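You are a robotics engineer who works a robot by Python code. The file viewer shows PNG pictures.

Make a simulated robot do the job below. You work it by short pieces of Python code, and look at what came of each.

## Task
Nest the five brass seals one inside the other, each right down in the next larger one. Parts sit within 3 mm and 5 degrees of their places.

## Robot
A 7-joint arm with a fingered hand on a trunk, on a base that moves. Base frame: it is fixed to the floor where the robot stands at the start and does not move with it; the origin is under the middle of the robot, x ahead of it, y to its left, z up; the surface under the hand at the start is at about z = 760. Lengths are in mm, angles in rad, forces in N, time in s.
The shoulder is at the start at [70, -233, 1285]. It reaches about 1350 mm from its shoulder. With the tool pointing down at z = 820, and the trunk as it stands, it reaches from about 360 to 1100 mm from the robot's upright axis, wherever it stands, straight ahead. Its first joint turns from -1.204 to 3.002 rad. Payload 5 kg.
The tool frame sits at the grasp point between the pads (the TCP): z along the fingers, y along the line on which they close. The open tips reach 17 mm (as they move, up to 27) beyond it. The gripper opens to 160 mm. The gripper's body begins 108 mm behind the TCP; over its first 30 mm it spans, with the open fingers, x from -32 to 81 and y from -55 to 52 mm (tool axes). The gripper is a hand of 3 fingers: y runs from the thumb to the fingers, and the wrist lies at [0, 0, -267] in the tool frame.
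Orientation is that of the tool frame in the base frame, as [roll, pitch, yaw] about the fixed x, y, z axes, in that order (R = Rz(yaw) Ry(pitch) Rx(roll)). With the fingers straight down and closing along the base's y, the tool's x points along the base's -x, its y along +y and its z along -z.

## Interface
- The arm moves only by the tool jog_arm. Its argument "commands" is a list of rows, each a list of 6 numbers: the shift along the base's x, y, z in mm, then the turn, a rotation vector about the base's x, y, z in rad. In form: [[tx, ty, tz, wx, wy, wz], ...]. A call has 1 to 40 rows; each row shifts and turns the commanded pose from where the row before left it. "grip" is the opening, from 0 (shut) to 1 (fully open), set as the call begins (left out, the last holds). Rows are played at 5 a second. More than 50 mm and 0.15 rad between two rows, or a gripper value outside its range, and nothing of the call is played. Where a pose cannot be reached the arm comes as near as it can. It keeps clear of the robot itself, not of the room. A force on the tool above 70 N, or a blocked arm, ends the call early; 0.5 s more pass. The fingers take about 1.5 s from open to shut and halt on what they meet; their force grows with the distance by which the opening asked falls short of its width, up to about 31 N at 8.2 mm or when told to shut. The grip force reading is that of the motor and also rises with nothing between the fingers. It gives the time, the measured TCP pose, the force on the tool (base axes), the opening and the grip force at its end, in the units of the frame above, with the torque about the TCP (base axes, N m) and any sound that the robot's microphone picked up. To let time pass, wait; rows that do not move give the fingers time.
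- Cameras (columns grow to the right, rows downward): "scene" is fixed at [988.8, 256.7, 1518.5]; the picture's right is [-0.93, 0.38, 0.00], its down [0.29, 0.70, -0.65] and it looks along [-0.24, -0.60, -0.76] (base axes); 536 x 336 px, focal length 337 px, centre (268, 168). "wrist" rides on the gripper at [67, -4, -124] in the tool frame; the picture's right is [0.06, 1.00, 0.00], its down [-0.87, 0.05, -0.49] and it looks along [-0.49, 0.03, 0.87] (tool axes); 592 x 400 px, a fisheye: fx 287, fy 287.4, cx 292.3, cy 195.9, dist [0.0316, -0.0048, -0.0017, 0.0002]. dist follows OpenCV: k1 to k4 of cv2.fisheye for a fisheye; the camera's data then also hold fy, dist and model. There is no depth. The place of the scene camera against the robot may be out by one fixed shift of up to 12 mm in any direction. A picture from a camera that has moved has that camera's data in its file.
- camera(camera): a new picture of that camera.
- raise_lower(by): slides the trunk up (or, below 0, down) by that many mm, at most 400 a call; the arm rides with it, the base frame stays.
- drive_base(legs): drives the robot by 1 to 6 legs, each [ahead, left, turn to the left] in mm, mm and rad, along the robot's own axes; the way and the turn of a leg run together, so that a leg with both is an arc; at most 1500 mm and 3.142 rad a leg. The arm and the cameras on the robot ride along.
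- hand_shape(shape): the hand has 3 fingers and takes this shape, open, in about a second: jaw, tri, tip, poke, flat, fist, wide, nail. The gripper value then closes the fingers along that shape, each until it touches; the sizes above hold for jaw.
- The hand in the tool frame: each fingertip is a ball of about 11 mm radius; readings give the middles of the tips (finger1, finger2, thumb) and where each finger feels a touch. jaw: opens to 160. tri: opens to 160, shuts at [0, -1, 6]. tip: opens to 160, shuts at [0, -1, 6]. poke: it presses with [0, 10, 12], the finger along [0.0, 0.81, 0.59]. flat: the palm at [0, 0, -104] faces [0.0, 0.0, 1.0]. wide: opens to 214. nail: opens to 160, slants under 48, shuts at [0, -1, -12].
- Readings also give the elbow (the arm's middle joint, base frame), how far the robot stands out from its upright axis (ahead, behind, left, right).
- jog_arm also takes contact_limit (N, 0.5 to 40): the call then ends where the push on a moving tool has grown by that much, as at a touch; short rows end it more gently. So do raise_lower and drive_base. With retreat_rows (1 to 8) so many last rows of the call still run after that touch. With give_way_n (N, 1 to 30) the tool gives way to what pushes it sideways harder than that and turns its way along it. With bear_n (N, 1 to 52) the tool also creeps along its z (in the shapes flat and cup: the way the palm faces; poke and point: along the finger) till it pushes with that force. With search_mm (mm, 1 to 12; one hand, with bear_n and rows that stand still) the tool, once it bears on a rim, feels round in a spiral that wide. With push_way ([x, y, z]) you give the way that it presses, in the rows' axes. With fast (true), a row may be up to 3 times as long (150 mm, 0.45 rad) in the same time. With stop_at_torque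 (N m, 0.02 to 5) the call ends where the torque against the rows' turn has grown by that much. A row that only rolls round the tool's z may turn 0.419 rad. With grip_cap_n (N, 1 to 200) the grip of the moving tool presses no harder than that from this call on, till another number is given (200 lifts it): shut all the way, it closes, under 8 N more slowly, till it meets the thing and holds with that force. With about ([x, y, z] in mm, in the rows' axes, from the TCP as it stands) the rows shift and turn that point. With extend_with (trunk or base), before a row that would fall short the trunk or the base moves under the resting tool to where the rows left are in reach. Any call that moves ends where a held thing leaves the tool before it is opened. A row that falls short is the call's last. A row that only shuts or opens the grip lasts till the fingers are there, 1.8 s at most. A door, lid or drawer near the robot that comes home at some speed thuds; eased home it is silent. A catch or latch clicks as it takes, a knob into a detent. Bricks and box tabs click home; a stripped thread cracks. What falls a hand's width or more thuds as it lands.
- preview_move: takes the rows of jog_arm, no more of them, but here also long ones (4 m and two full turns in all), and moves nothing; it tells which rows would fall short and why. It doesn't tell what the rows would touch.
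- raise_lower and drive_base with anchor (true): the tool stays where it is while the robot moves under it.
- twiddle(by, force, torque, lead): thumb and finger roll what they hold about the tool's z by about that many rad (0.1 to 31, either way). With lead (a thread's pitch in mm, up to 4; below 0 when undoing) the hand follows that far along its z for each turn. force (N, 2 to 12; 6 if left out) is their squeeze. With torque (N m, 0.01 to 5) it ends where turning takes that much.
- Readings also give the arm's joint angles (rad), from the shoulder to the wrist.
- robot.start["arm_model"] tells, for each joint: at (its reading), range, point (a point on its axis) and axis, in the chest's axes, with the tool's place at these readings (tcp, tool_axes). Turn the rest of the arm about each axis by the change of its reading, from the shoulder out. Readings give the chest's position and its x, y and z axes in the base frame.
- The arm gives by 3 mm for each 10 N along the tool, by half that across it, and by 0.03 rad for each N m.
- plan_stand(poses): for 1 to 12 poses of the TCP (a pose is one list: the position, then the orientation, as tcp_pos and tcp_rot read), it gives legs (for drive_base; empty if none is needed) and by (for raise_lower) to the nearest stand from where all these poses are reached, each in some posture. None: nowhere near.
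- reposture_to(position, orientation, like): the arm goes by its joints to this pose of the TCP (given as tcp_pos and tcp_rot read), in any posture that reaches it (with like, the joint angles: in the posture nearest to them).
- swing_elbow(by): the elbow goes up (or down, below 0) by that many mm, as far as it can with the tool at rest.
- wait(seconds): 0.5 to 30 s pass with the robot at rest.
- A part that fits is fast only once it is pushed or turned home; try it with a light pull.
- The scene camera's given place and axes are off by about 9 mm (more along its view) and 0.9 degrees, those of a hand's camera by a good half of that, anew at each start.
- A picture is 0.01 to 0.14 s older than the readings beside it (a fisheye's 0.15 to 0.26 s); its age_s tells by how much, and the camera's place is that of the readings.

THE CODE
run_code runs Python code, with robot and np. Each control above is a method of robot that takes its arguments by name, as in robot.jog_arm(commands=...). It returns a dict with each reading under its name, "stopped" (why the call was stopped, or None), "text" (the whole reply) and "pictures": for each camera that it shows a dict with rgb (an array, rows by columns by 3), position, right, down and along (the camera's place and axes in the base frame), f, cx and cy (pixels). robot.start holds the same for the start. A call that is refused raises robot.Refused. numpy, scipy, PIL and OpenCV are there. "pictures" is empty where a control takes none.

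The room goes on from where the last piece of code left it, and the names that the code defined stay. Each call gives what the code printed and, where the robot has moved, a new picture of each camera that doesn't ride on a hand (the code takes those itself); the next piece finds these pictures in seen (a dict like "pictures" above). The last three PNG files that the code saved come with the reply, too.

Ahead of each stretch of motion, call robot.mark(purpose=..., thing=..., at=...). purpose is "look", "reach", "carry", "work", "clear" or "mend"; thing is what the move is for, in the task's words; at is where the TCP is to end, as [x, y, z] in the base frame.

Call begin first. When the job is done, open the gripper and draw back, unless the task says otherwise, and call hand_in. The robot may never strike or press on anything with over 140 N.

Request:
begin()

```text
The code runs in /workdir/runs/start0.
t: 0.0
tcp_pos: [574.6, -487.2, 1062.8]
tcp_rot: [3.14, -0.001, -3.141]
wrist_force: [0.3, 0.7, 0.3]
ft_torque: [0.01, -0.01, 0.01]
gripper_width: 160.3
grasp_force: 0.1
shape: jaw
fingertips: [[14.7, 91.4, 7.4], [-14.9, 89.7, 6.7], [-0.2, -92.0, 5.5]]
joint angles: [-0.356, 2.199, 0.258, 2.168, -1.093, 0.38, 0.888]
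elbow: [222.5, -679.9, 1589.1]
trunk travel left (down, up): [-675.0, 265.0]
robot x, y, heading: [2.5, -4.9, -0.0]
stands out: [636.0, 280.0, 280.0, 793.0]
chest position: [4.0, -6.8, 1285.2]
chest axes: [[1.0, 0.0, -0.0028], [0.0, 1.0, 0.0053], [0.0028, -0.0053, 1.0]]
at 0 s; pictures: scene
```

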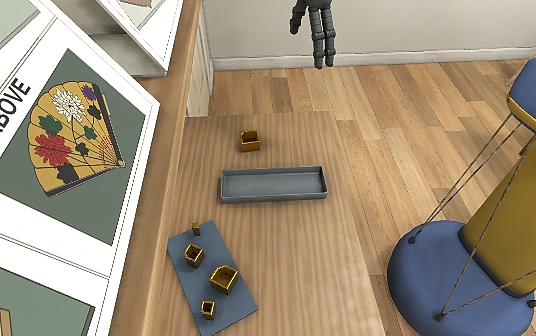

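```python
import numpy as np, cv2
from PIL import Image
print(robot.start.keys())
print(robot.start['arm_model'])
r=robot.camera(camera='scene'); s=r['pictures']['scene']
print({k:v for k,v in s.items() if k!='rgb'})
S0=s
im=Image.fromarray(s['rgb']); im.crop((150,110,350,336)).resize((1000,1130),Image.BICUBIC).save('sc.png')
r=robot.camera(camera='wrist'); w=r['pictures']['wrist']
print({k:v for k,v in w.items() if k!='rgb'})
W0=w
Image.fromarray(w['rgb']).resize((1184,800),Image.BICUBIC).save('w.png')
print(r['text'])
```

```text
dict_keys(['stopped', 'text', 't', 'tcp_pos', 'tcp_rot', 'wrist_force', 'ft_torque', 'gripper_width', 'grasp_force', 'shape', 'fingertips', 'joint angles', 'elbow', 'trunk travel left (down, up)', 'robot x, y, heading', 'stands out', 'chest position', 'chest axes', 'pictures', 'arm_model'])
{'at': [-0.35605, 2.19929, 0.25848, 2.16822, -1.09258, 0.38066, 0.88855], 'range': [[-1.15192, 2.96706], [-0.40143, 2.56563], [-2.56563, 2.56563], [0.03491, 2.51327], [-1.46608, 1.46608], [-2.00713, 2.00713], [-3.00197, 3.00197]], 'point': [[66.3, -138.5, 1.5], [66.3, -226.4, 1.9], [100.6, -362.2, 95.6], [217.5, -673.4, 308.8], [539.2, -450.6, 141.0], [566.7, -473.5, 53.8], [567.0, -474.0, -1.2]], 'axis': [[0.0, -1.0, 0.0053], [-0.9382, 0.0018, 0.346], [0.2034, -0.806, 0.5559], [0.0307, 0.5728, 0.8192], [0.7187, -0.5822, 0.3802], [0.6308, 0.7759, -0.0044], [0.0045, -0.0093, -0.9999]], 'slides': [False, False, False, False, False, False, False], 'tcp': [568.0, -475.9, -212.9], 'tool_axes': [[-1.0, 0.0003, -0.0045], [0.0003, 1.0, -0.0093], [0.0045, -0.0093, -0.9999]]}
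{'position': array([ 988.8,  256.7, 1518.5]), 'right': array([-0.9266,  0.376 ,  0.    ]), 'down': array([ 0.2857,  0.704 , -0.6503]), 'along': array([-0.2445, -0.6025, -0.7597]), 'f': 336.9, 'cx': 268.0, 'cy': 168.0, 'age_s': 0.108}
{'position': array([ 507.6, -491. , 1187.8]), 'right': array([-6.270e-02,  9.981e-01, -1.000e-04]), 'down': array([0.8692, 0.0546, 0.4914]), 'along': array([ 0.4904,  0.0308, -0.8709]), 'f': 287.0, 'cx': 292.3, 'cy': 195.9, 'fy': 287.4, 'dist': array([ 0.0316, -0.0048, -0.0017,  0.0002]), 'model': 'fisheye', 'age_s': 0.18}
taken
at 0 s; pictures: sc.png, w.png
```

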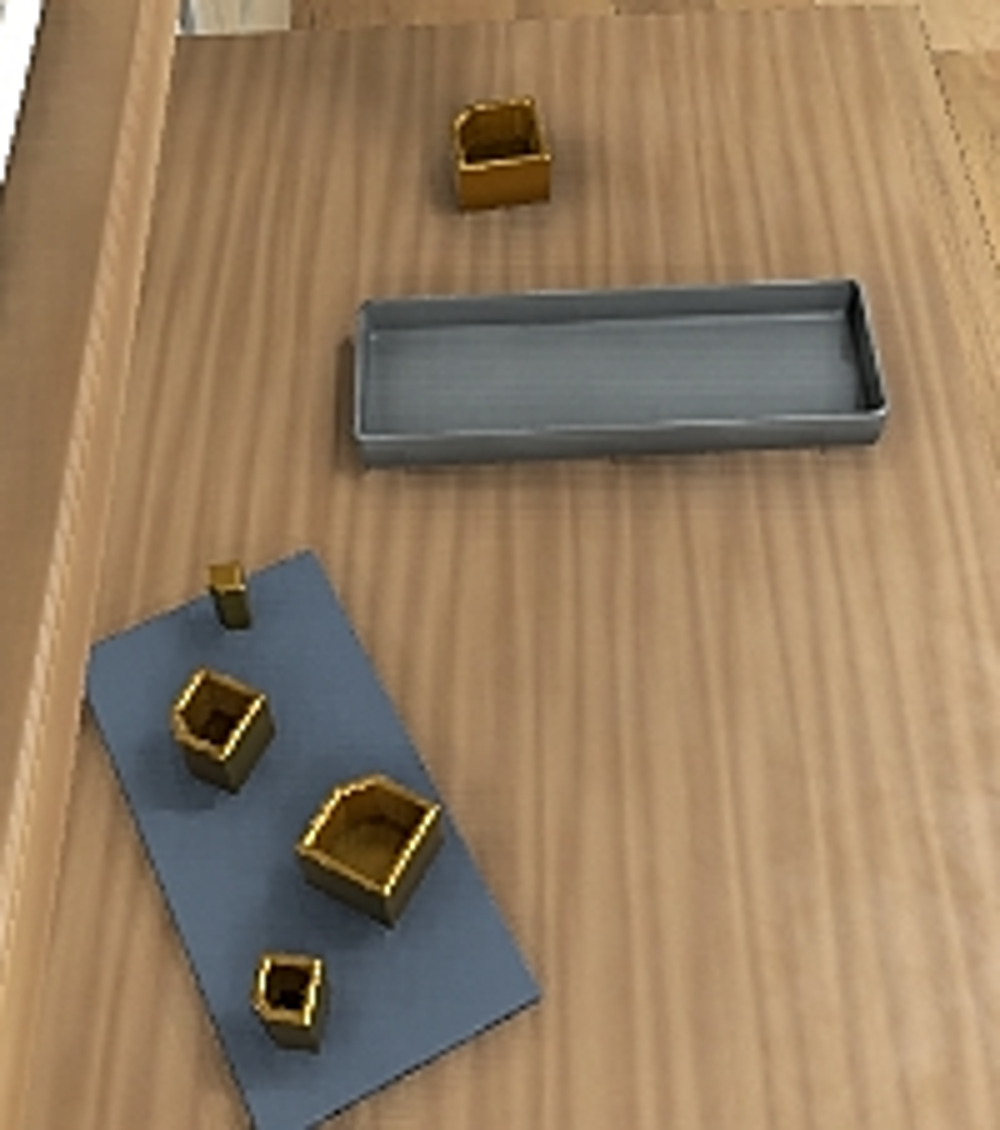

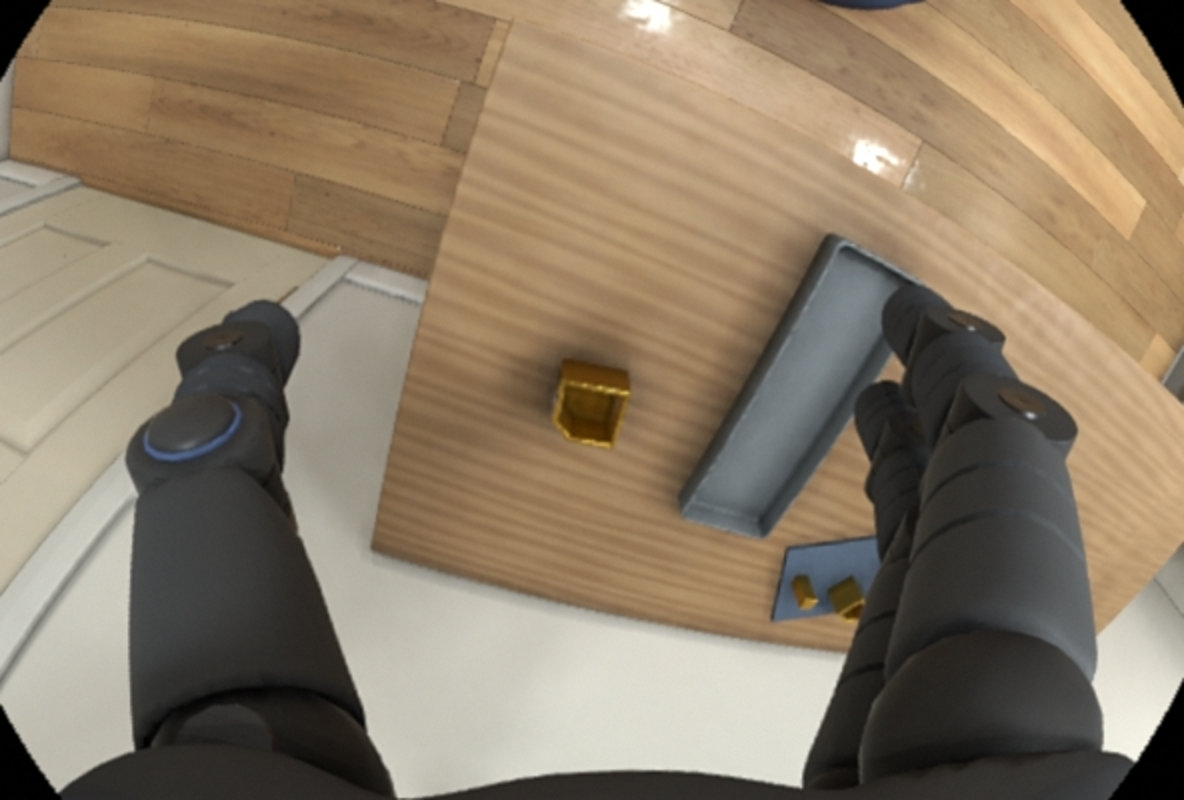

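```python
from scipy.spatial.transform import Rotation as Rot
def grab(cam,n=6):
    acc=None
    for i in range(n):
        p=robot.camera(camera=cam)['pictures'][cam]
        a=p['rgb'].astype(float)
        acc=a if acc is None else acc+a
    p=dict(p); p['rgb']=acc/n
    return p
def ray(c,u,v):
    x=(u-c['cx'])/c['f']; y=(v-c['cy'])/c.get('fy',c['f'])
    if c.get('model')=='fisheye':
        td=np.hypot(x,y); k=c['dist']; t=td
        for _ in range(20):
            t=td/(1+k[0]*t**2+k[1]*t**4+k[2]*t**6+k[3]*t**8)
        s=np.sin(t)/max(td,1e-9)
        d=x*s*c['right']+y*s*c['down']+np.cos(t)*c['along']
    else:
        d=x*c['right']+y*c['down']+c['along']
    return d/np.linalg.norm(d)
def onz(c,u,v,z):
    d=ray(c,u,v); return c['position']+d*(z-c['position'][2])/d[2]
def proj(c,P):
    P=np.atleast_2d(P)-c['position']
    x=P@c['right']; y=P@c['down']; z=P@c['along']
    if c.get('model')=='fisheye':
        r=np.hypot(x,y); t=np.arctan2(r,z); k=c['dist']
        td=t*(1+k[0]*t**2+k[1]*t**4+k[2]*t**6+k[3]*t**8)
        s=td/np.maximum(r,1e-9)
        return np.stack([c['cx']+c['f']*x*s,c['cy']+c['fy']*y*s],1)
    return np.stack([c['cx']+c['f']*x/z,c['cy']+c['f']*y/z],1)
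def zoom(c,u,v,h=20,k=12,gamma=1.0):
    u0=int(round(u))-h; v0=int(round(v))-h
    M=np.array([[k,0,-(u0)*k+(k-1)/2],[0,k,-(v0)*k+(k-1)/2]],float)
    a=cv2.warpAffine(c['rgb'].astype(np.float32),M,(2*h*k,2*h*k),flags=cv2.INTER_CUBIC)
    a=255*(np.clip(a,0,255)/255)**gamma
    return a.astype(np.uint8).copy(),(u0,v0,k)
S0=grab('scene',10); W0=grab('wrist',10)
tiles=[]
for (u,v) in [(250,141),(224,280),(194,256),(208,310),(196,229)]:
    a,o=zoom(S0,u,v,20,12,0.7); tiles.append(a); print(o, onz(S0,u,v,780))
a,o=zoom(W0,296,202,30,8,0.7); tiles.append(a);print(o,onz(W0,296,202,780))
Image.fromarray(np.vstack([np.hstack(tiles[:3]),np.hstack(tiles[3:])])).save('t.png')
```

```text
(230, 121, 12) [ 761.38963888 -451.97750949  780.        ]
(204, 260, 12) [967.22911681 -59.29240866 780.        ]
(174, 236, 12) [1015.53657754 -141.48351186  780.        ]
(188, 290, 12) [1018.04723567   -9.56596754  780.        ]
(176, 209, 12) [ 993.22396158 -210.74137435  780.        ]
(266, 172, 8) [ 748.37570734 -469.75432432  780.        ]
at 0 s; pictures: t.png
```

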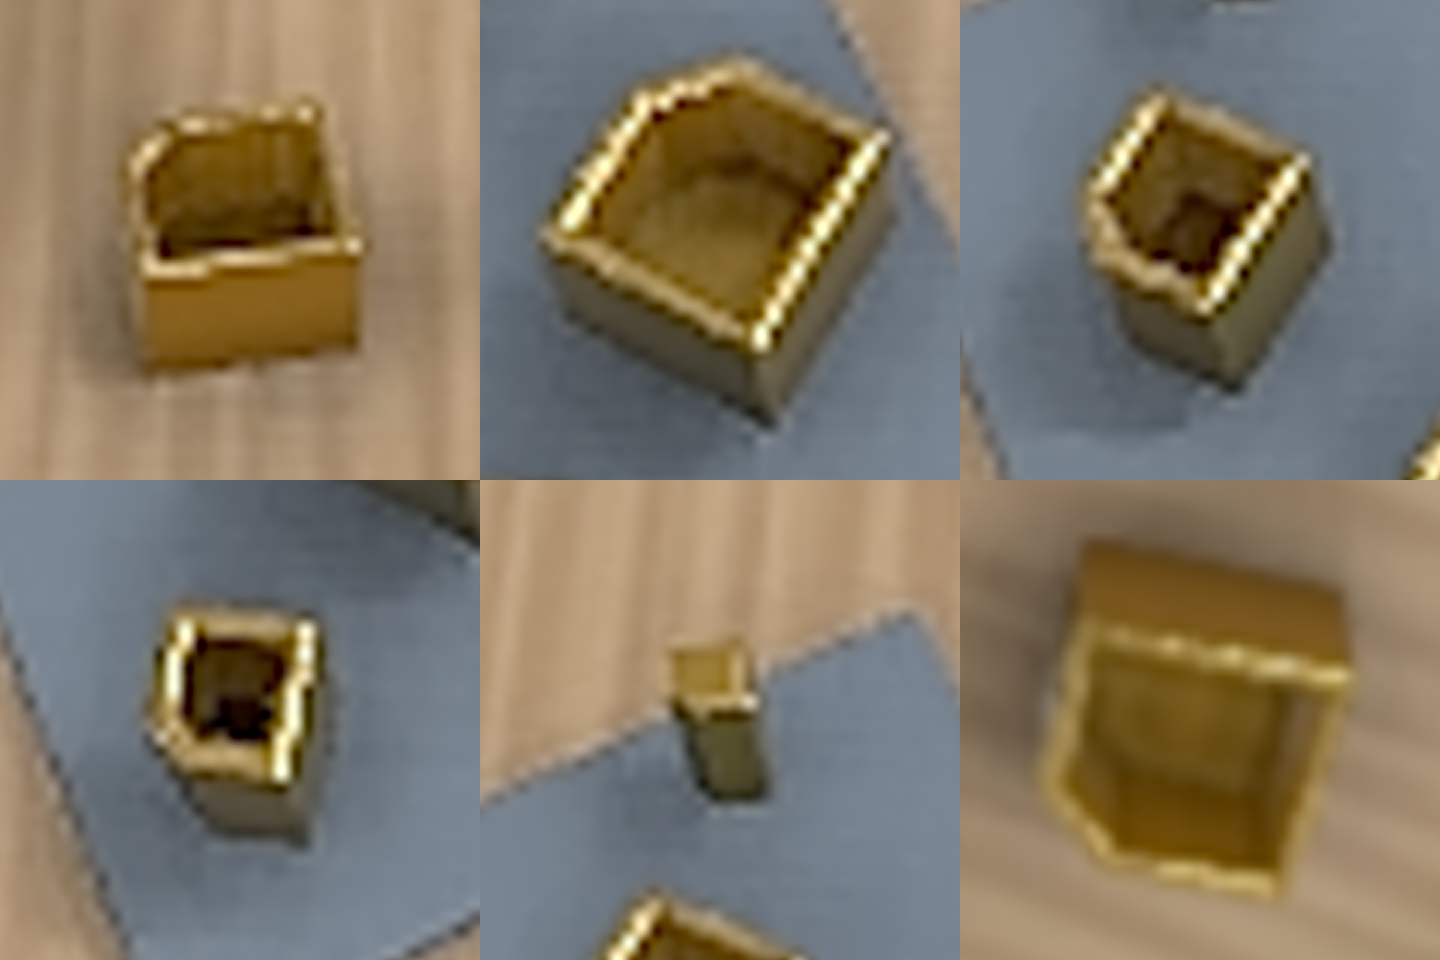

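```python
np.set_printoptions(precision=1,suppress=True)
def T(o,X,Y): return (o[0]+(X-(o[2]-1)/2)/o[2], o[1]+(Y-(o[2]-1)/2)/o[2])
def rep(c,o,top,bot,z0=760):
    # first bottoms correspond to given top indexes
    hs=[]
    for i,b in bot:
        B=onz(c,*T(o,*b),z0)
        zs=np.arange(z0,z0+80,.2); e=[np.linalg.norm(onz(c,*T(o,*top[i]),z)[:2]-B[:2]) for z in zs]
        hs.append(zs[np.argmin(e)]-z0)
    h=np.mean(hs)
    P=np.array([onz(c,*T(o,*t),z0+h) for t in top])
    d=np.roll(P,-1,0)-P
    print('h',np.array(hs)); print(P[:,:2].tolist().__len__(),P[:,:2].ravel()); print('len',np.linalg.norm(d,axis=1),'ang',np.degrees(np.arctan2(d[:,1],d[:,0])))
    return P
print('B'); rep(S0,(230,121,12),[(145,275),(362,250),(318,103),(175,118),(127,165)],[(0,(147,372)),(1,(360,347))])
print('Bw'); rep(W0,(266,172,8),[(120,140),(395,185),(322,420),(140,388),(80,300)],[(0,(125,57)),(1,(382,108))])
print('A'); rep(S0,(204,260,12),[(60,238),(285,355),(412,133),(260,55),(160,97)],[(1,(288,428)),(2,(418,210)),(0,(82,312))])
print('C'); rep(S0,(174,236,12),[(252,315),(352,160),(198,88),(125,200),(140,260)],[(0,(275,395)),(1,(375,240))])
print('D'); rep(S0,(188,290,12),[(292,305),(320,135),(172,122),(152,250),(185,293)],[(0,(305,365))])
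print('E'); rep(S0,(176,209,12),[(277,225),(265,160),(190,168),(198,225),(212,233)],[(0,(292,318))])
for p in [(185,118),(333,111),(380,330),(168,238),(212,220),(258,309)]:
    print(p,onz(S0,*p,760))
for p in [(513,20),(373,548),(850,651),(773,620),(787,547)]:
    print(p,onz(W0,p[0]/2,p[1]/2,760))
```

```text
B
h [35.2 35.4]
5 [ 793.1 -436.9  739.4 -424.7  730.5 -479.6  767.  -488.3  784.3 -476.3]
len [55.1 55.6 37.5 21.1 40.3] ang [167.2 -99.2 -13.3  34.7  77.4]
Bw
h [36.4 33.2]
5 [ 717.9 -496.1  724.5 -441.7  781.3 -451.2  775.6 -489.5  754.9 -502.6]
len [54.7 57.6 38.7 24.5 37.6] ang [  83.1   -9.4  -98.5 -147.6  170. ]
A
h [34.  35.  34.8]
5 [998.8 -67.2 967.1 -31.  932.4 -62.  954.1 -87.5 974.  -86.5]
len [48.2 46.5 33.5 20.  31.4] ang [ 131.2 -138.2  -49.5    2.7   38. ]
C
h [34.6 34.2]
5 [1017.3 -119.3  991.3 -143.5 1015.6 -170.2 1034.4 -151.8 1034.5 -138.4]
len [35.5 36.  26.3 13.4 25.7] ang [-137.   -47.7   44.2   89.4  132. ]
D
h [31.]
5 [1012.8    7.  1000.3  -19.  1024.   -31.1 1032.9  -11.  1029.4   -1.8]
len [28.9 26.6 22.   9.8 18.8] ang [-115.7  -27.    66.1  110.7  151.8]
E
h [36.4]
5 [ 986.  -202.6  984.4 -218.6  999.2 -222.5 1000.9 -208.7  998.7 -205.8]
len [16.  15.3 13.9  3.6 13.1] ang [-95.6 -14.9  83.  127.1 166.1]
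(185, 118) [ 921.8 -657.8  760. ]
(333, 111) [ 438.2 -501.1  760. ]
(380, 330) [695.2 158.4 760. ]
(168, 238) [1065.  -224.6  760. ]
(212, 220) [ 947.9 -233.9  760. ]
(258, 309) [917.2  22.2 760. ]
(513, 20) [ 455.7 -544.2  760. ]
(373, 548) [ 958.5 -694.6  760. ]
(850, 651) [1137.2  -82.2  760. ]
(773, 620) [1055.6 -224.   760. ]
(787, 547) [ 927.7 -244.2  760. ]
at 0 s; pictures: none, as the robot has not moved
```

```python
Image.fromarray(S0['rgb'].astype(np.uint8)).crop((0,0,300,336)).resize((1200,1344),Image.BICUBIC).save('sc.png')
Image.fromarray(W0['rgb'].astype(np.uint8)).resize((1480,1000),Image.BICUBIC).save('w.png')
```

```text
at 0 s; pictures: sc.png, w.png
```

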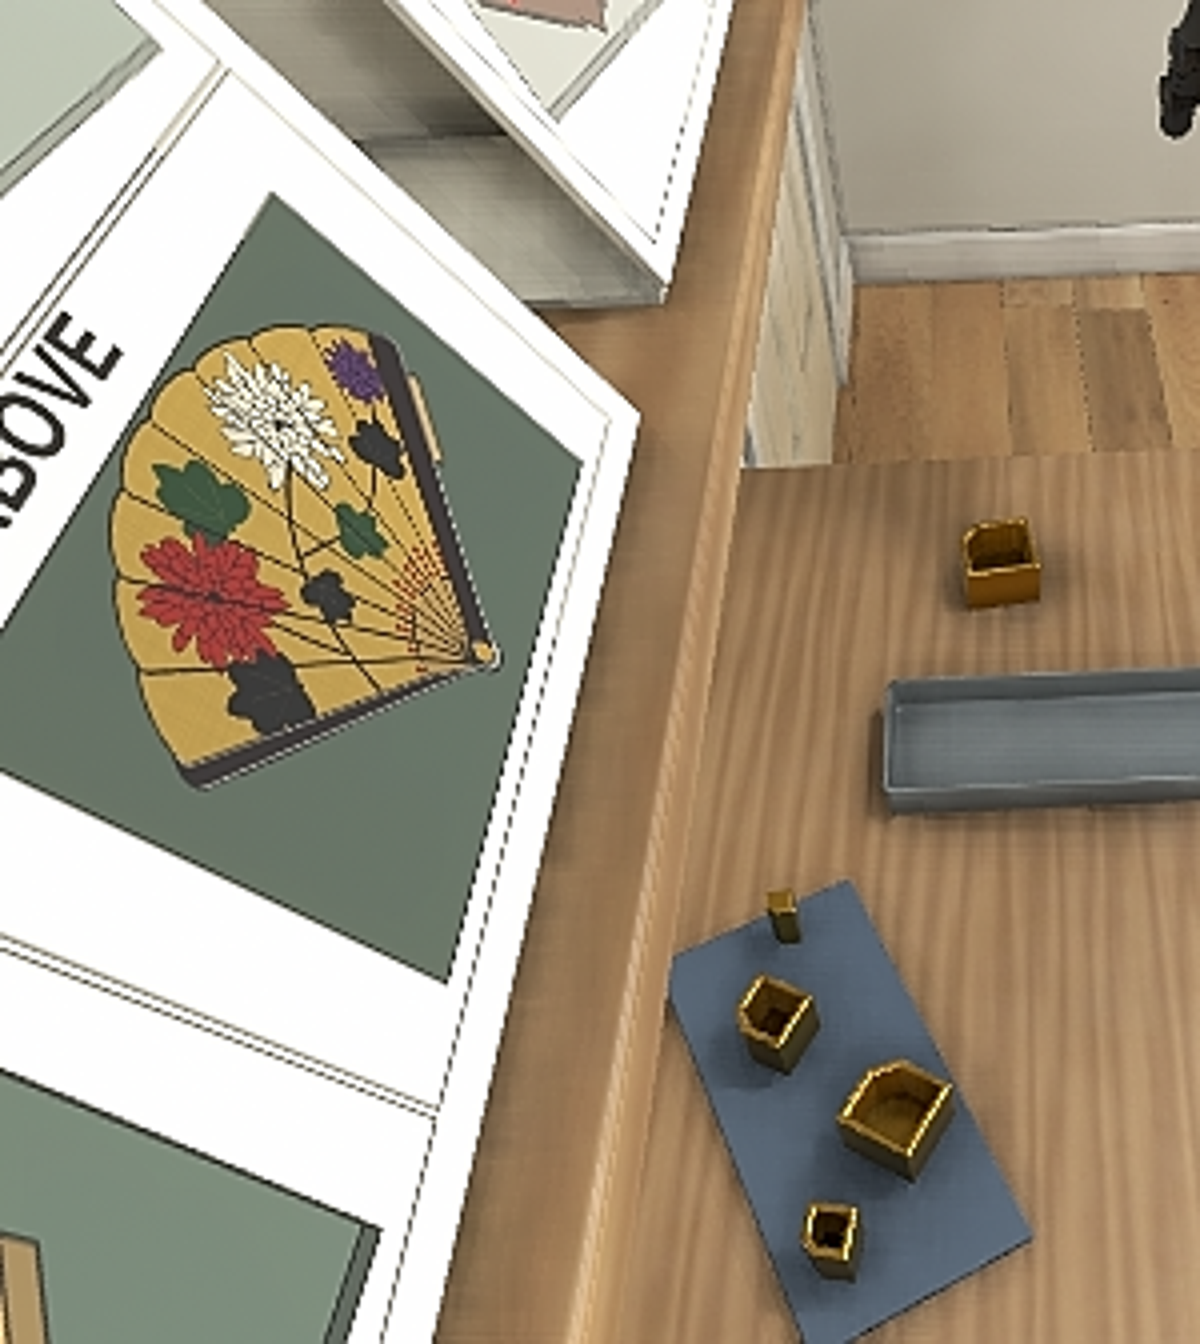

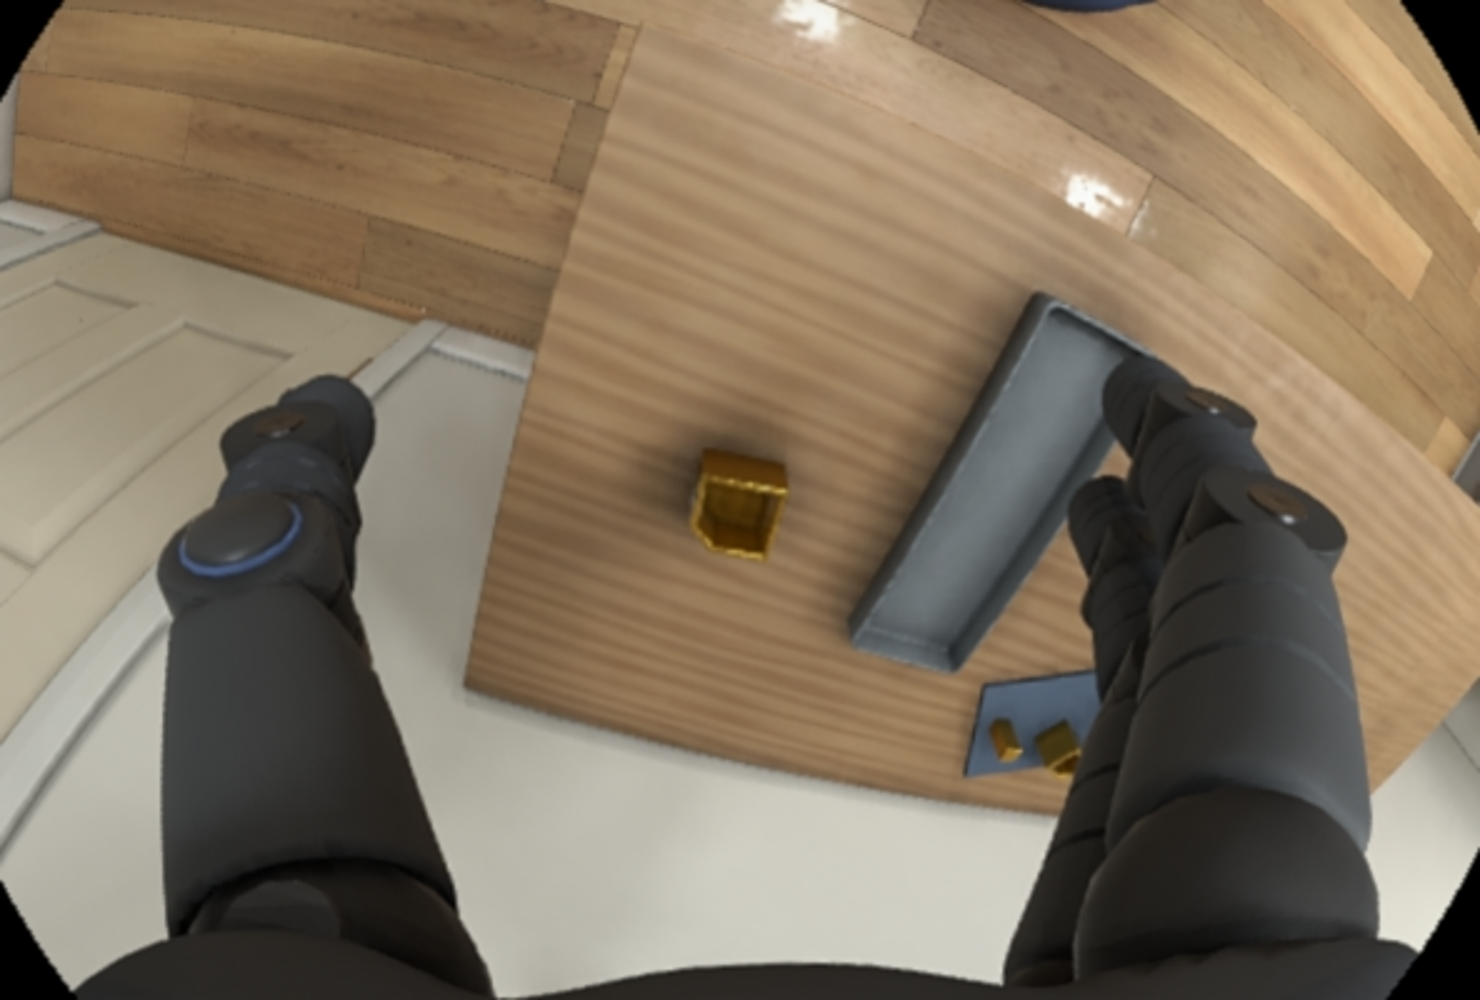

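```python
from scipy.spatial.transform import Slerp
R0=Rot.from_matrix(np.diag([-1.,1,-1]))
def Rz(deg): return Rot.from_euler('z',deg,degrees=True)
def ori(psi,tilt=0,head=0):
    ax=np.array([np.sin(np.radians(head)),-np.cos(np.radians(head)),0])
    return Rot.from_rotvec(ax*np.radians(tilt))*Rz(psi)*R0
last=robot.start
def pose(r=None):
    r=r or last
    return np.array(r['tcp_pos'],float),Rot.from_euler('xyz',r['tcp_rot'])
def mkrows(p0,Ra,wps,step=40,rstep=0.12):
    rows=[]
    for w in wps:
        p1,Rb=np.array(w[0],float),w[1]
        st=w[2] if len(w)>2 else step
        rv=(Rb*Ra.inv()).as_rotvec()
        n=max(1,int(np.ceil(max(np.linalg.norm(p1-p0)/st,np.linalg.norm(rv)/rstep))))
        rows+= [list(map(float,np.r_[(p1-p0)/n,rv/n]))]*n
        p0,Ra=p1,Rb
    return rows
def show(r):
    for k in ['stopped','t','tcp_pos','tcp_rot','wrist_force','ft_torque','gripper_width','grasp_force','fingertips','joint angles','elbow']:
        print(k,r.get(k),end=' | ')
    print()
def go(wps,step=40,hold=0,**kw):
    global last
    p,Ra=pose()
    rows=mkrows(p,Ra,wps,step)+[[0.]*6]*hold
    last=robot.jog_arm(commands=rows,**kw); print(last['text']); return last
def prev(wps):
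    p,Ra=pose(); r=robot.preview_move(commands=mkrows(p,Ra,wps,150,0.4)); print(r['text']); return r
wps=[([730,-300,1080],ori(0,30,-10))]
r=prev(wps); print(r.keys())
r=prev(wps+[([940,-80,860],ori(41)),([966,-64,795],ori(41))])
r=prev(wps+[([960,-140,860],ori(43)),([1015,-145,795],ori(43))])
r=prev(wps+[([960,-10,860],ori(64)),([1018,-12,795],ori(64))])
```

```text
every row is in reach
fingertips at the last pose, as now bent (base frame): [[721.0, -210.0, 1060.0], [747.0, -210.0, 1075.0], [729.0, -391.0, 1085.0]]
dict_keys(['stopped', 'text', 'every row is in reach', 'fingertips at the last pose, as now bent (base frame)', 'pictures'])
would fall short: row 4, 5, 6 (row 4: joint 1, 2 at its end (1 is at the shoulder); short by 51.0 mm and 0.122 rad; another posture of the arm reaches the last pose; with extend_with the robot looks for a place from which the rows are in reach)
fingertips at the last pose, as now bent (base frame): [[894.0, -5.0, 789.0], [917.0, 15.0, 789.0], [1025.0, -132.0, 792.0]]
would fall short: row 4, 5, 6 (row 4: joint 1, 2 at its end (1 is at the shoulder); short by 31.0 mm and 0.07 rad; another posture of the arm reaches the last pose; with extend_with the robot looks for a place from which the rows are in reach)
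fingertips at the last pose, as now bent (base frame): [[941.0, -88.0, 789.0], [963.0, -68.0, 789.0], [1076.0, -211.0, 792.0]]
would fall short: row 4, 5, 6, 7 (row 4: joint 1, 2 at its end (1 is at the shoulder); short by 11.0 mm and 0.035 rad; another posture of the arm reaches the last pose; with extend_with the robot looks for a place from which the rows are in reach)
fingertips at the last pose, as now bent (base frame): [[929.0, 15.0, 789.0], [942.0, 42.0, 789.0], [1099.0, -51.0, 792.0]]
at 0 s; pictures: scene
```

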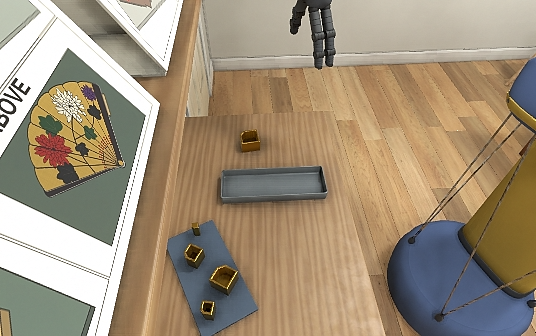

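```python
np.set_printoptions(precision=2,suppress=True)
AM=robot.start['arm_model']
q0=np.array(AM['at']); QR=np.array(AM['range']); AP=np.array(AM['point']); AX=np.array(AM['axis'])
AX=AX/np.linalg.norm(AX,axis=1)[:,None]
def fk(q,chest=None):
    if chest is None: chest=np.array(last['chest position'])
    M=np.eye(3); t=np.zeros(3); pts=[]
    for i in range(7):
        pts.append(M@AP[i]+t)
        Ri=Rot.from_rotvec(AX[i]*(q[i]-q0[i])).as_matrix()
        t=t+M@(AP[i]-Ri@AP[i]); M=M@Ri
    C=np.array(last['chest axes']).T
    p=C@(M@np.array(AM['tcp'])+t)+chest
    return p,C@M@np.array(AM['tool_axes']).T,np.array(pts)@C.T+chest
print(fk(q0))
from scipy.optimize import least_squares
def ik(p,Rr,qi,chest=None,w=0.3):
    def f(q):
        a,M,_=fk(q,chest)
        return np.r_[a-p,300*(Rot.from_matrix(M)*Rr.inv()).as_rotvec(),w*(q-qi)]
    s=least_squares(f,np.clip(qi,QR[:,0]+.03,QR[:,1]-.03),bounds=(QR[:,0]+.02,QR[:,1]-.02))
    return s.x,np.linalg.norm(s.fun[:6])
def P6(p,Rr): return list(map(float,np.r_[p,Rr.as_euler('xyz')]))
poses=[([966,-64,795],ori(41)),([1015,-145,795],ori(43)),([1018,-12,795],ori(64)),([992,-212,795],ori(80)),([755,-465,810],ori(80)),([755,-465,810],ori(-10))]
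print(robot.plan_stand(poses=[P6(*p) for p in poses])['text'])
for dz in [0,-150,-300]:
  for dx,dy in [(0,0),(150,0),(150,150)]:
    ch=np.array(last['chest position'])+[dx,dy,dz]
    print('chest',dx,dy,dz)
    for p,Rr in poses:
        q,e=ik(np.array(p),Rr,q0,ch); print('  ',q,round(e,1),fk(q,ch)[2][3].round())
```

```text
(array([ 571.4 , -481.57, 1068.19]), array([[-1.,  0.,  0.],
       [ 0.,  1., -0.],
       [-0., -0., -1.]]), array([[  70.3 , -145.31, 1285.78],
       [  70.31, -233.21, 1285.71],
       [ 104.87, -369.51, 1378.6 ],
       [ 222.36, -681.84, 1589.82],
       [ 543.59, -458.15, 1422.3 ],
       [ 570.85, -480.59, 1334.9 ],
       [ 571.  , -480.79, 1279.9 ]]))
legs: [[150.0, 0.0, 0.0]]
by: 0.0
chest 0 0 0
   [-1.13  2.55  0.72  1.76 -0.54  0.15  0.45] 216.0 [ 516. -528. 1464.]
   [-1.13  2.55  0.67  1.65 -0.54  0.2   0.34] 203.2 [ 516. -529. 1462.]
   [-1.13  2.55  0.75  1.74 -0.5   0.14  0.06] 268.2 [ 516. -527. 1464.]
   [-1.13  2.55  0.62  1.62 -0.56  0.23 -0.34] 163.5 [ 515. -530. 1461.]
   [-1.01  2.54  0.23  1.73 -0.53  0.32 -0.42] 0.0 [ 487. -544. 1502.]
   [-1.07  2.41  0.43  1.71 -0.75  0.26  1.05] 0.0 [ 463. -597. 1459.]
chest 150 0 0
   [-1.13  2.55  0.73  1.92 -0.62  0.1   0.55] 153.3 [ 666. -528. 1464.]
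   [-1.13  2.55  0.68  1.81 -0.63  0.15  0.42] 130.2 [ 666. -529. 1462.]
   [-1.13  2.55  0.76  1.89 -0.57  0.1   0.14] 201.6 [ 666. -527. 1465.]
   [-1.13  2.55  0.63  1.79 -0.66  0.18 -0.26] 89.5 [ 665. -530. 1461.]
   [-0.89  2.33  0.21  2.05 -0.65  0.08 -0.44] 0.0 [ 549. -635. 1504.]
   [-0.93  2.24  0.33  2.05 -0.78  0.05  1.09] 0.0 [ 527. -668. 1469.]
chest 150 150 0
   [-1.13  2.55  0.63  1.82 -0.68  0.16  0.43] 77.6 [ 665. -380. 1461.]
   [-1.13  2.55  0.56  1.68 -0.66  0.24  0.3 ] 67.0 [ 665. -382. 1459.]
   [-1.13  2.55  0.67  1.79 -0.63  0.16  0.04] 123.4 [ 666. -379. 1462.]
   [-1.13  2.55  0.49  1.64 -0.66  0.29 -0.4 ] 34.1 [ 664. -384. 1457.]
   [-0.78  2.23  0.    1.89 -0.61  0.2  -0.7 ] 0.0 [ 489. -528. 1502.]
   [-0.81  2.08  0.18  1.87 -0.82  0.14  0.79] 0.0 [ 449. -570. 1451.]
chest 0 0 -150
   [-1.13  2.55  0.94  1.69 -0.8   0.24  0.43] 160.8 [ 516. -523. 1320.]
   [-1.13  2.55  0.89  1.57 -0.8   0.28  0.28] 148.3 [ 516. -524. 1319.]
   [-1.13  2.55  0.94  1.68 -0.71  0.22  0.04] 213.3 [ 516. -523. 1320.]
   [-1.13  2.55  0.86  1.52 -0.87  0.32 -0.42] 108.6 [ 516. -525. 1318.]
   [-0.77  2.53  0.22  1.79 -0.67  0.46 -0.45] 0.0 [ 421. -549. 1443.]
   [-0.83  2.4   0.42  1.77 -0.89  0.4   1.04] 0.0 [ 408. -601. 1396.]
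chest 150 0 -150
   [-1.13  2.55  1.    1.87 -0.93  0.21  0.56] 97.3 [ 666. -522. 1322.]
   [-1.13  2.55  0.94  1.74 -0.97  0.26  0.39] 74.2 [ 666. -523. 1320.]
   [-1.13  2.55  0.99  1.84 -0.84  0.2   0.15] 146.1 [ 666. -522. 1322.]
   [-1.13  2.55  0.91  1.7  -1.05  0.29 -0.32] 32.8 [ 666. -524. 1319.]
   [-0.59  2.31  0.21  2.12 -0.84  0.26 -0.44] 0.0 [ 464. -645. 1433.]
   [-0.63  2.22  0.32  2.12 -0.96  0.24  1.1 ] 0.0 [ 455. -673. 1398.]
chest 150 150 -150
   [-1.13  2.55  0.92  1.74 -1.08  0.28  0.39] 20.4 [ 666. -374. 1320.]
   [-1.13  2.55  0.85  1.57 -1.08  0.36  0.18] 10.2 [ 666. -375. 1317.]
   [-1.13  2.55  0.93  1.72 -0.98  0.27 -0.  ] 67.4 [ 666. -373. 1320.]
   [-1.02  2.55  0.63  1.6  -0.95  0.43 -0.47] 0.0 [ 644. -380. 1358.]
   [-0.47  2.25 -0.05  1.95 -0.8   0.35 -0.72] 0.0 [ 413. -522. 1431.]
   [-0.49  2.09  0.13  1.93 -1.03  0.28  0.78] 0.0 [ 386. -569. 1368.]
chest 0 0 -300
   [-1.13  2.55  1.19  1.6  -1.08  0.3   0.36] 137.2 [ 515. -519. 1179.]
   [-1.13  2.55  1.14  1.47 -1.11  0.32  0.19] 125.9 [ 515. -520. 1177.]
   [-1.13  2.55  1.17  1.6  -0.95  0.28 -0.01] 187.6 [ 515. -520. 1178.]
   [-1.13  2.55  1.13  1.41 -1.21  0.35 -0.55] 88.0 [ 515. -520. 1177.]
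   [-0.58  2.55  0.25  1.77 -0.83  0.64 -0.52] 0.0 [ 357. -541. 1360.]
   [-0.63  2.44  0.42  1.75 -1.03  0.58  0.98] 0.0 [ 357. -585. 1318.]
chest 150 0 -300
   [-1.13  2.55  1.28  1.79 -1.26  0.31  0.51] 74.5 [ 664. -519. 1182.]
   [-1.13  2.55  1.23  1.64 -1.32  0.33  0.3 ] 52.8 [ 665. -519. 1180.]
   [-1.13  2.55  1.25  1.77 -1.13  0.29  0.12] 122.1 [ 664. -519. 1181.]
   [-1.13  2.55  1.21  1.59 -1.43  0.35 -0.44] 12.1 [ 665. -519. 1180.]
   [-0.34  2.35  0.22  2.11 -0.97  0.5  -0.48] 0.0 [ 389. -626. 1352.]
   [-0.38  2.26  0.33  2.1  -1.1   0.47  1.07] 0.0 [ 391. -658. 1314.]
chest 150 150 -300
   [-1.12  2.55  1.21  1.63 -1.45  0.36  0.28] 0.5 [ 662. -369. 1185.]
   [-1.05  2.55  1.02  1.48 -1.37  0.44  0.06] 0.0 [ 650. -372. 1208.]
   [-1.13  2.55  1.22  1.62 -1.34  0.34 -0.1 ] 46.3 [ 665. -369. 1180.]
   [-0.86  2.55  0.68  1.57 -1.13  0.57 -0.55] 0.0 [ 603. -379. 1274.]
   [-0.25  2.35 -0.07  1.93 -0.92  0.56 -0.77] 0.0 [ 354. -486. 1356.]
   [-0.27  2.17  0.12  1.91 -1.18  0.48  0.73] 0.0 [ 342. -543. 1287.]
at 0 s; pictures: scene
```

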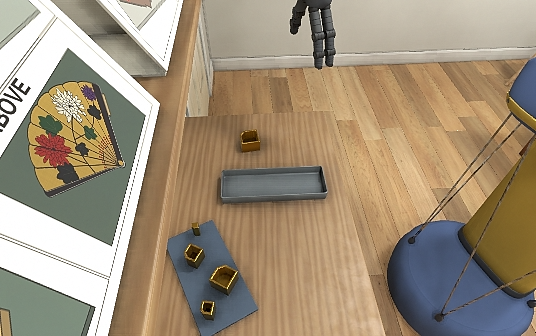

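```python
def fkb(q,b):  # b = x,y,heading,dz
    p,M,pts=fk(q,np.array([1.5,-2,1285.2+b[3]]))
    Z=Rot.from_euler('z',b[2]).as_matrix(); o=np.array([b[0],b[1],0])
    return Z@p+o,Z@M,pts@Z.T+o
def ikb(p,Rr,qi,b):
    def f(q):
        a,M,_=fkb(q,b)
        m=np.minimum(q-QR[:,0],QR[:,1]-q)
        return np.r_[a-p,300*(Rot.from_matrix(M)*Rr.inv()).as_rotvec(),0.1*(q-qi),3*np.maximum(0,0.4-m)]
    s=least_squares(f,np.clip(qi,QR[:,0]+.03,QR[:,1]-.03),bounds=(QR[:,0]+.01,QR[:,1]-.01))
    q=s.x
    return q,np.linalg.norm(s.fun[:6]),np.minimum(q-QR[:,0],QR[:,1]-q).min()
P2=poses+[([1015,-145,795],ori(43,15,-16)),([1018,-12,795],ori(64,15,-16))]
for b in [(100,50,0.45,0),(100,50,0.45,-200),(120,60,0.6,0),(120,60,0.6,-200),(200,250,0.2,-200),(150,100,0.5,-250),(50,30,0.6,-250)]:
    print(b,'hand',fkb(q0,b)[0].round())
    for p,Rr in P2:
        q,e,m=ikb(np.array(p),Rr,q0,b); print('  ',q,round(e,1),round(m,2),fkb(q,b)[2][3].round())
```

```text
(100, 50, 0.45, 0) hand [ 820. -132. 1068.]
   [-1.07  2.37  0.4   1.74 -0.73  0.23  0.59] 0.0 0.08 [ 768. -304. 1453.]
   [-1.05  2.32  0.31  1.62 -0.7   0.31  0.42] 0.0 0.1 [ 758. -332. 1450.]
   [-1.14  2.48  0.45  1.59 -0.72  0.32  0.21] 0.0 0.01 [ 789. -241. 1443.]
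   [-0.97  2.25  0.2   1.67 -0.68  0.29 -0.29] 0.0 0.19 [ 733. -379. 1459.]
   [-0.28  2.15 -0.77  2.02 -0.4   0.14 -0.56] 0.0 0.42 [ 567. -516. 1552.]
   [-0.15  2.08 -0.79  2.02 -0.54  0.12  0.96] 0.0 0.49 [ 536. -553. 1528.]
   [-1.02  2.29  0.31  1.79 -0.69 -0.07  0.49] 0.0 0.13 [ 749. -349. 1455.]
   [-1.14  2.45  0.5   1.74 -0.78 -0.06  0.28] 0.0 0.01 [ 786. -256. 1440.]
(100, 50, 0.45, -200) hand [ 820. -132.  868.]
   [-0.82  2.27  0.56  1.8  -1.09  0.36  0.51] 0.0 0.29 [ 709. -371. 1321.]
   [-0.78  2.23  0.46  1.67 -1.09  0.41  0.3 ] 0.0 0.33 [ 698. -396. 1315.]
   [-0.92  2.38  0.62  1.64 -1.08  0.42  0.09] 0.0 0.19 [ 741. -307. 1316.]
   [-0.65  2.17  0.3   1.72 -1.07  0.4  -0.41] 0.0 0.4 [ 663. -440. 1323.]
   [ 0.38  2.17 -0.79  2.08 -1.01  0.32 -0.69] 0.0 0.4 [ 393. -595. 1368.]
   [ 0.38  2.17 -0.79  2.08 -1.01  0.32  0.88] 0.0 0.4 [ 393. -595. 1368.]
   [-0.73  2.17  0.47  1.85 -1.07  0.06  0.42] 0.0 0.39 [ 680. -426. 1311.]
   [-0.9   2.35  0.64  1.81 -1.08  0.09  0.22] 0.0 0.21 [ 733. -323. 1320.]
(120, 60, 0.6, 0) hand [ 859.  -12. 1068.]
   [-0.89  2.21  0.16  1.86 -0.69  0.17  0.6 ] 0.0 0.26 [ 794. -299. 1471.]
   [-0.84  2.17  0.03  1.74 -0.64  0.26  0.43] 0.0 0.32 [ 782. -323. 1472.]
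   [-1.    2.29  0.28  1.72 -0.7   0.25  0.22] 0.0 0.15 [ 818. -245. 1458.]
   [-0.7   2.08 -0.09  1.77 -0.67  0.23 -0.32] 0.0 0.45 [ 750. -382. 1468.]
   [-0.06  2.17 -1.18  2.06 -0.27  0.13 -0.61] 0.0 0.4 [ 604. -472. 1571.]
   [-0.05  2.17 -1.18  2.06 -0.27  0.13  0.96] 0.0 0.4 [ 602. -474. 1570.]
   [-0.79  2.16  0.01  1.89 -0.63 -0.12  0.5 ] 0.0 0.36 [ 774. -335. 1478.]
   [-0.99  2.28  0.3   1.87 -0.74 -0.12  0.31] 0.0 0.16 [ 816. -248. 1460.]
(120, 60, 0.6, -200) hand [859. -12. 868.]
   [-0.51  2.17  0.18  1.93 -1.02  0.35  0.55] 0.0 0.4 [ 721. -365. 1348.]
   [-0.44  2.14  0.04  1.8  -1.    0.4   0.34] 0.0 0.42 [ 707. -387. 1345.]
   [-0.71  2.19  0.4   1.77 -1.08  0.37  0.12] 0.0 0.37 [ 762. -320. 1321.]
   [-0.28  2.17 -0.21  1.84 -0.91  0.41 -0.36] 0.0 0.4 [ 669. -410. 1372.]
   [ 0.76  2.27 -1.15  2.11 -1.1   0.29 -0.78] 0.0 0.29 [ 378. -586. 1341.]
   [ 0.76  2.27 -1.15  2.11 -1.1   0.29  0.79] 0.0 0.29 [ 378. -586. 1341.]
   [-0.35  2.11 -0.    1.97 -0.98  0.06  0.44] 0.0 0.45 [ 688. -411. 1345.]
   [-0.67  2.19  0.4   1.94 -1.08  0.05  0.25] 0.0 0.38 [ 753. -329. 1328.]
(200, 250, 0.2, -200) hand [ 852. -104.  868.]
   [-0.77  2.24  0.55  1.92 -1.1   0.32  0.33] 0.0 0.33 [ 667. -327. 1323.]
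   [-0.76  2.22  0.46  1.75 -1.09  0.38  0.1 ] 0.0 0.35 [ 661. -336. 1318.]
   [-0.88  2.34  0.64  1.8  -1.08  0.36 -0.05] 0.0 0.22 [ 716. -273. 1323.]
   [-0.64  2.17  0.31  1.75 -1.07  0.38 -0.63] 0.0 0.4 [ 623. -364. 1325.]
   [ 0.21  2.17 -0.73  1.91 -0.94  0.4  -1.01] 0.0 0.4 [ 375. -436. 1380.]
   [ 0.21  2.17 -0.73  1.91 -0.94  0.4   0.56] 0.0 0.4 [ 374. -436. 1379.]
   [-0.66  2.17  0.39  1.94 -0.99  0.06  0.22] 0.0 0.4 [ 625. -363. 1324.]
   [-0.85  2.29  0.66  1.97 -1.07  0.03  0.07] 0.0 0.28 [ 697. -299. 1318.]
(150, 100, 0.5, -250) hand [878. -46. 818.]
   [-0.49  2.2   0.29  1.96 -1.09  0.39  0.52] 0.0 0.37 [ 703. -369. 1316.]
   [-0.44  2.18  0.14  1.82 -1.07  0.44  0.29] 0.0 0.39 [ 690. -387. 1314.]
   [-0.67  2.25  0.46  1.81 -1.12  0.42  0.1 ] 0.0 0.31 [ 747. -319. 1302.]
   [-0.27  2.17 -0.07  1.86 -1.03  0.44 -0.42] 0.0 0.4 [ 649. -419. 1327.]
   [ 0.66  2.29 -1.    2.09 -1.12  0.38 -0.84] 0.0 0.27 [ 359. -550. 1323.]
   [ 0.66  2.29 -1.    2.09 -1.12  0.38  0.73] 0.0 0.27 [ 358. -550. 1323.]
   [-0.34  2.17  0.08  2.   -1.02  0.12  0.42] 0.0 0.4 [ 665. -407. 1323.]
   [-0.63  2.24  0.46  1.98 -1.11  0.11  0.24] 0.0 0.33 [ 736. -331. 1307.]
(50, 30, 0.6, -250) hand [789. -42. 818.]
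   [-0.61  2.22  0.33  1.73 -1.1   0.45  0.46] 0.0 0.34 [ 673. -352. 1302.]
   [-0.58  2.2   0.21  1.59 -1.09  0.51  0.25] 0.0 0.36 [ 667. -368. 1298.]
   [-0.78  2.3   0.47  1.56 -1.12  0.5   0.03] 0.0 0.27 [ 708. -291. 1288.]
   [-0.42  2.17  0.03  1.65 -1.06  0.5  -0.44] 0.0 0.4 [ 633. -411. 1308.]
   [ 0.55  2.24 -0.92  2.01 -1.1   0.4  -0.73] 0.0 0.32 [ 368. -584. 1326.]
   [ 0.55  2.24 -0.92  2.01 -1.1   0.4   0.84] 0.0 0.32 [ 367. -584. 1326.]
   [-0.48  2.17  0.17  1.79 -1.04  0.17  0.39] 0.0 0.4 [ 644. -400. 1303.]
   [-0.73  2.26  0.49  1.74 -1.12  0.16  0.16] 0.0 0.31 [ 698. -316. 1289.]
at 0 s; pictures: none, as the robot has not moved
```

```python
wps=[([660,-480,1110],ori(-10,44,-10))]
r=prev(wps)
if r.get('every row is in reach') is not None or 'every row' in r['text']:
    robot.mark(purpose='look',thing='ledge above the seals',at=[660,-480,1110])
    go(wps)
    W1=grab('wrist',4)
    Image.fromarray(W1['rgb'].astype(np.uint8)).resize((1480,1000),Image.BICUBIC).save('w.png')
```

```text
every row is in reach
fingertips at the last pose, as now bent (base frame): [[668.0, -389.0, 1096.0], [689.0, -393.0, 1117.0], [646.0, -570.0, 1108.0]]
t: 2.6
tcp_pos: [658.3, -480.9, 1112.6]
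tcp_rot: [-3.141, 0.768, 2.969]
wrist_force: [-0.4, 0.1, 0.4]
ft_torque: [0.0, 0.04, 0.04]
gripper_width: 160.4
grasp_force: 0.1
shape: jaw
fingertips: [[15.8, 90.5, 6.8], [-14.1, 89.9, 6.7], [-0.2, -92.0, 5.5]]
joint angles: [-0.185, 1.977, 0.213, 2.414, -0.949, -0.435, 1.108]
elbow: [146.3, -742.6, 1505.0]
joints allow a turn about the tool's z of: [1.92, -4.014]
trunk travel left (down, up): [-675.0, 265.0]
robot x, y, heading: [2.5, -4.9, -0.0]
stands out: [704.0, 280.0, 280.0, 854.0]
chest position: [2.1, -6.4, 1284.8]
chest axes: [[1.0, 0.0, -0.0022], [0.0, 1.0, 0.0055], [0.0022, -0.0055, 1.0]]
at 3 s; pictures: scene, w.png
```

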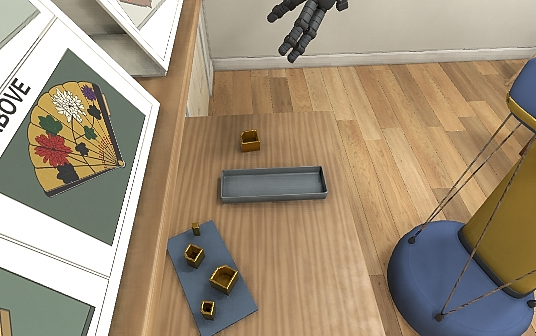

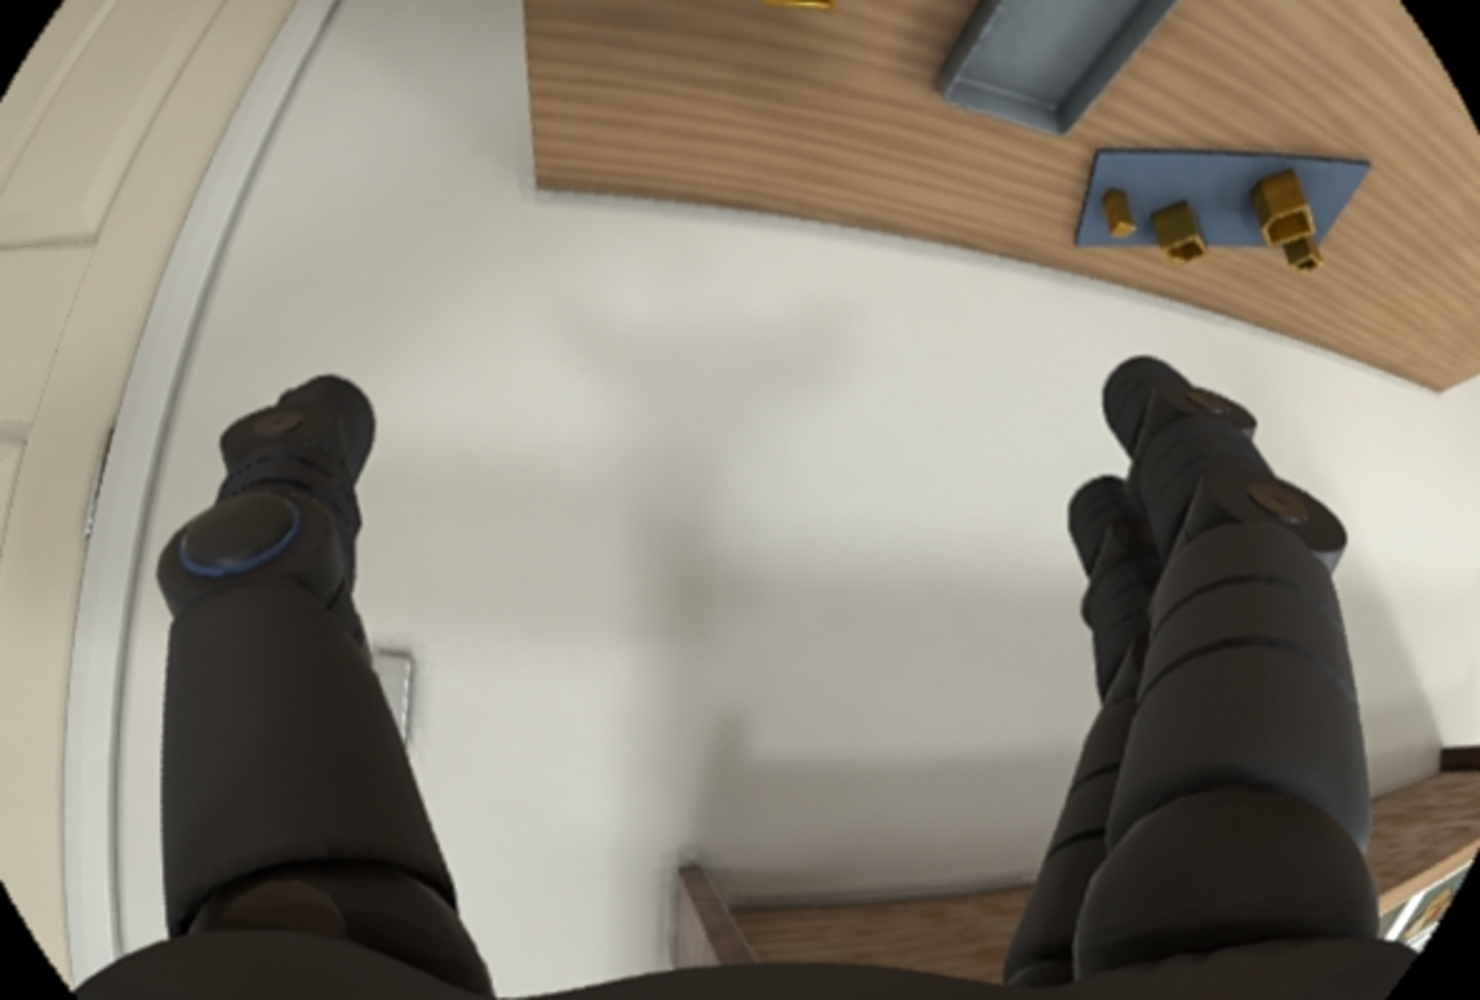

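```python
a=onz(W1,537/2.5,188/2.5,760); b=onz(W1,1441/2.5,392/2.5,760); print(a,b)
tw=(b-a)/np.linalg.norm(b-a); nw=np.array([-tw[1],tw[0],0]); print(tw,nw)
def dwall(P): return (np.asarray(P)-a)@nw
def ond(c,u,v,d):
    r=ray(c,u,v); return c['position']+r*(d-dwall(c['position']))/(r@nw)
for p in [(740,908),(1030,885),(1375,800),(1440,770),(680,868),(1440,748)]:
    print(p,ond(W1,p[0]/2.5,p[1]/2.5,-10))
for p in [(1381,893),(1478,833),(1381,915),(1478,858)]:
    print(p,[ond(W1,p[0]/2.5,p[1]/2.5,d).round() for d in (150,180,210)])
for p in [(185,118),(168,238),(198,30)]:
    print(p,[ond(S0,*p,d).round() for d in (150,180,210)])
print(dwall(S0['position']),[dwall([*p,760]) for p in [(966,-64),(1015,-145),(1018,-12),(992,-212),(750,-470)]])
z,o=zoom(W1,485,88,55,12,0.7); Image.fromarray(z).save('t.png'); print(o)
```

```text
[ 961.7  -699.65  760.  ] [1310.79  497.36  760.  ]
[0.28 0.96 0.  ] [-0.96  0.28  0.  ]
(740, 908) [1026.8  -512.16 1304.18]
(1030, 885) [1090.6  -293.38 1302.93]
(1375, 800) [1227.65  176.56 1299.03]
(1440, 770) [1276.83  345.19 1290.36]
(680, 868) [1014.9  -552.96 1275.52]
(1440, 748) [1276.77  344.99 1262.04]
(1381, 893) [array([1006.,  -10., 1331.]), array([ 963.,  -51., 1315.]), array([ 921.,  -91., 1300.])]
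(1478, 833) [array([1061.,  178., 1323.]), array([1013.,  121., 1308.]), array([ 966.,   64., 1293.])]
(1381, 915) [array([1008.,   -7., 1350.]), array([ 964.,  -47., 1333.]), array([ 921.,  -88., 1316.])]
(1478, 858) [array([1063.,  182., 1348.]), array([1015.,  125., 1331.]), array([ 967.,   68., 1314.])]
(185, 118) [array([ 957., -181., 1155.]), array([ 967.,  -38., 1274.]), array([ 978.,  105., 1393.])]
(168, 238) [array([1022.,   44., 1184.]), array([1011.,  114., 1293.]), array([1000.,  183., 1403.])]
(198, 30) [array([ 847., -558., 1103.]), array([ 893., -292., 1239.]), array([ 940.,  -25., 1375.])]
241.73665457697797 [np.float64(173.8371344890744), np.float64(104.11886257052423), np.float64(138.47539457291603), np.float64(107.44077195793669), np.float64(267.529283736099)]
(430, 33, 12)
at 3 s; pictures: t.png
```

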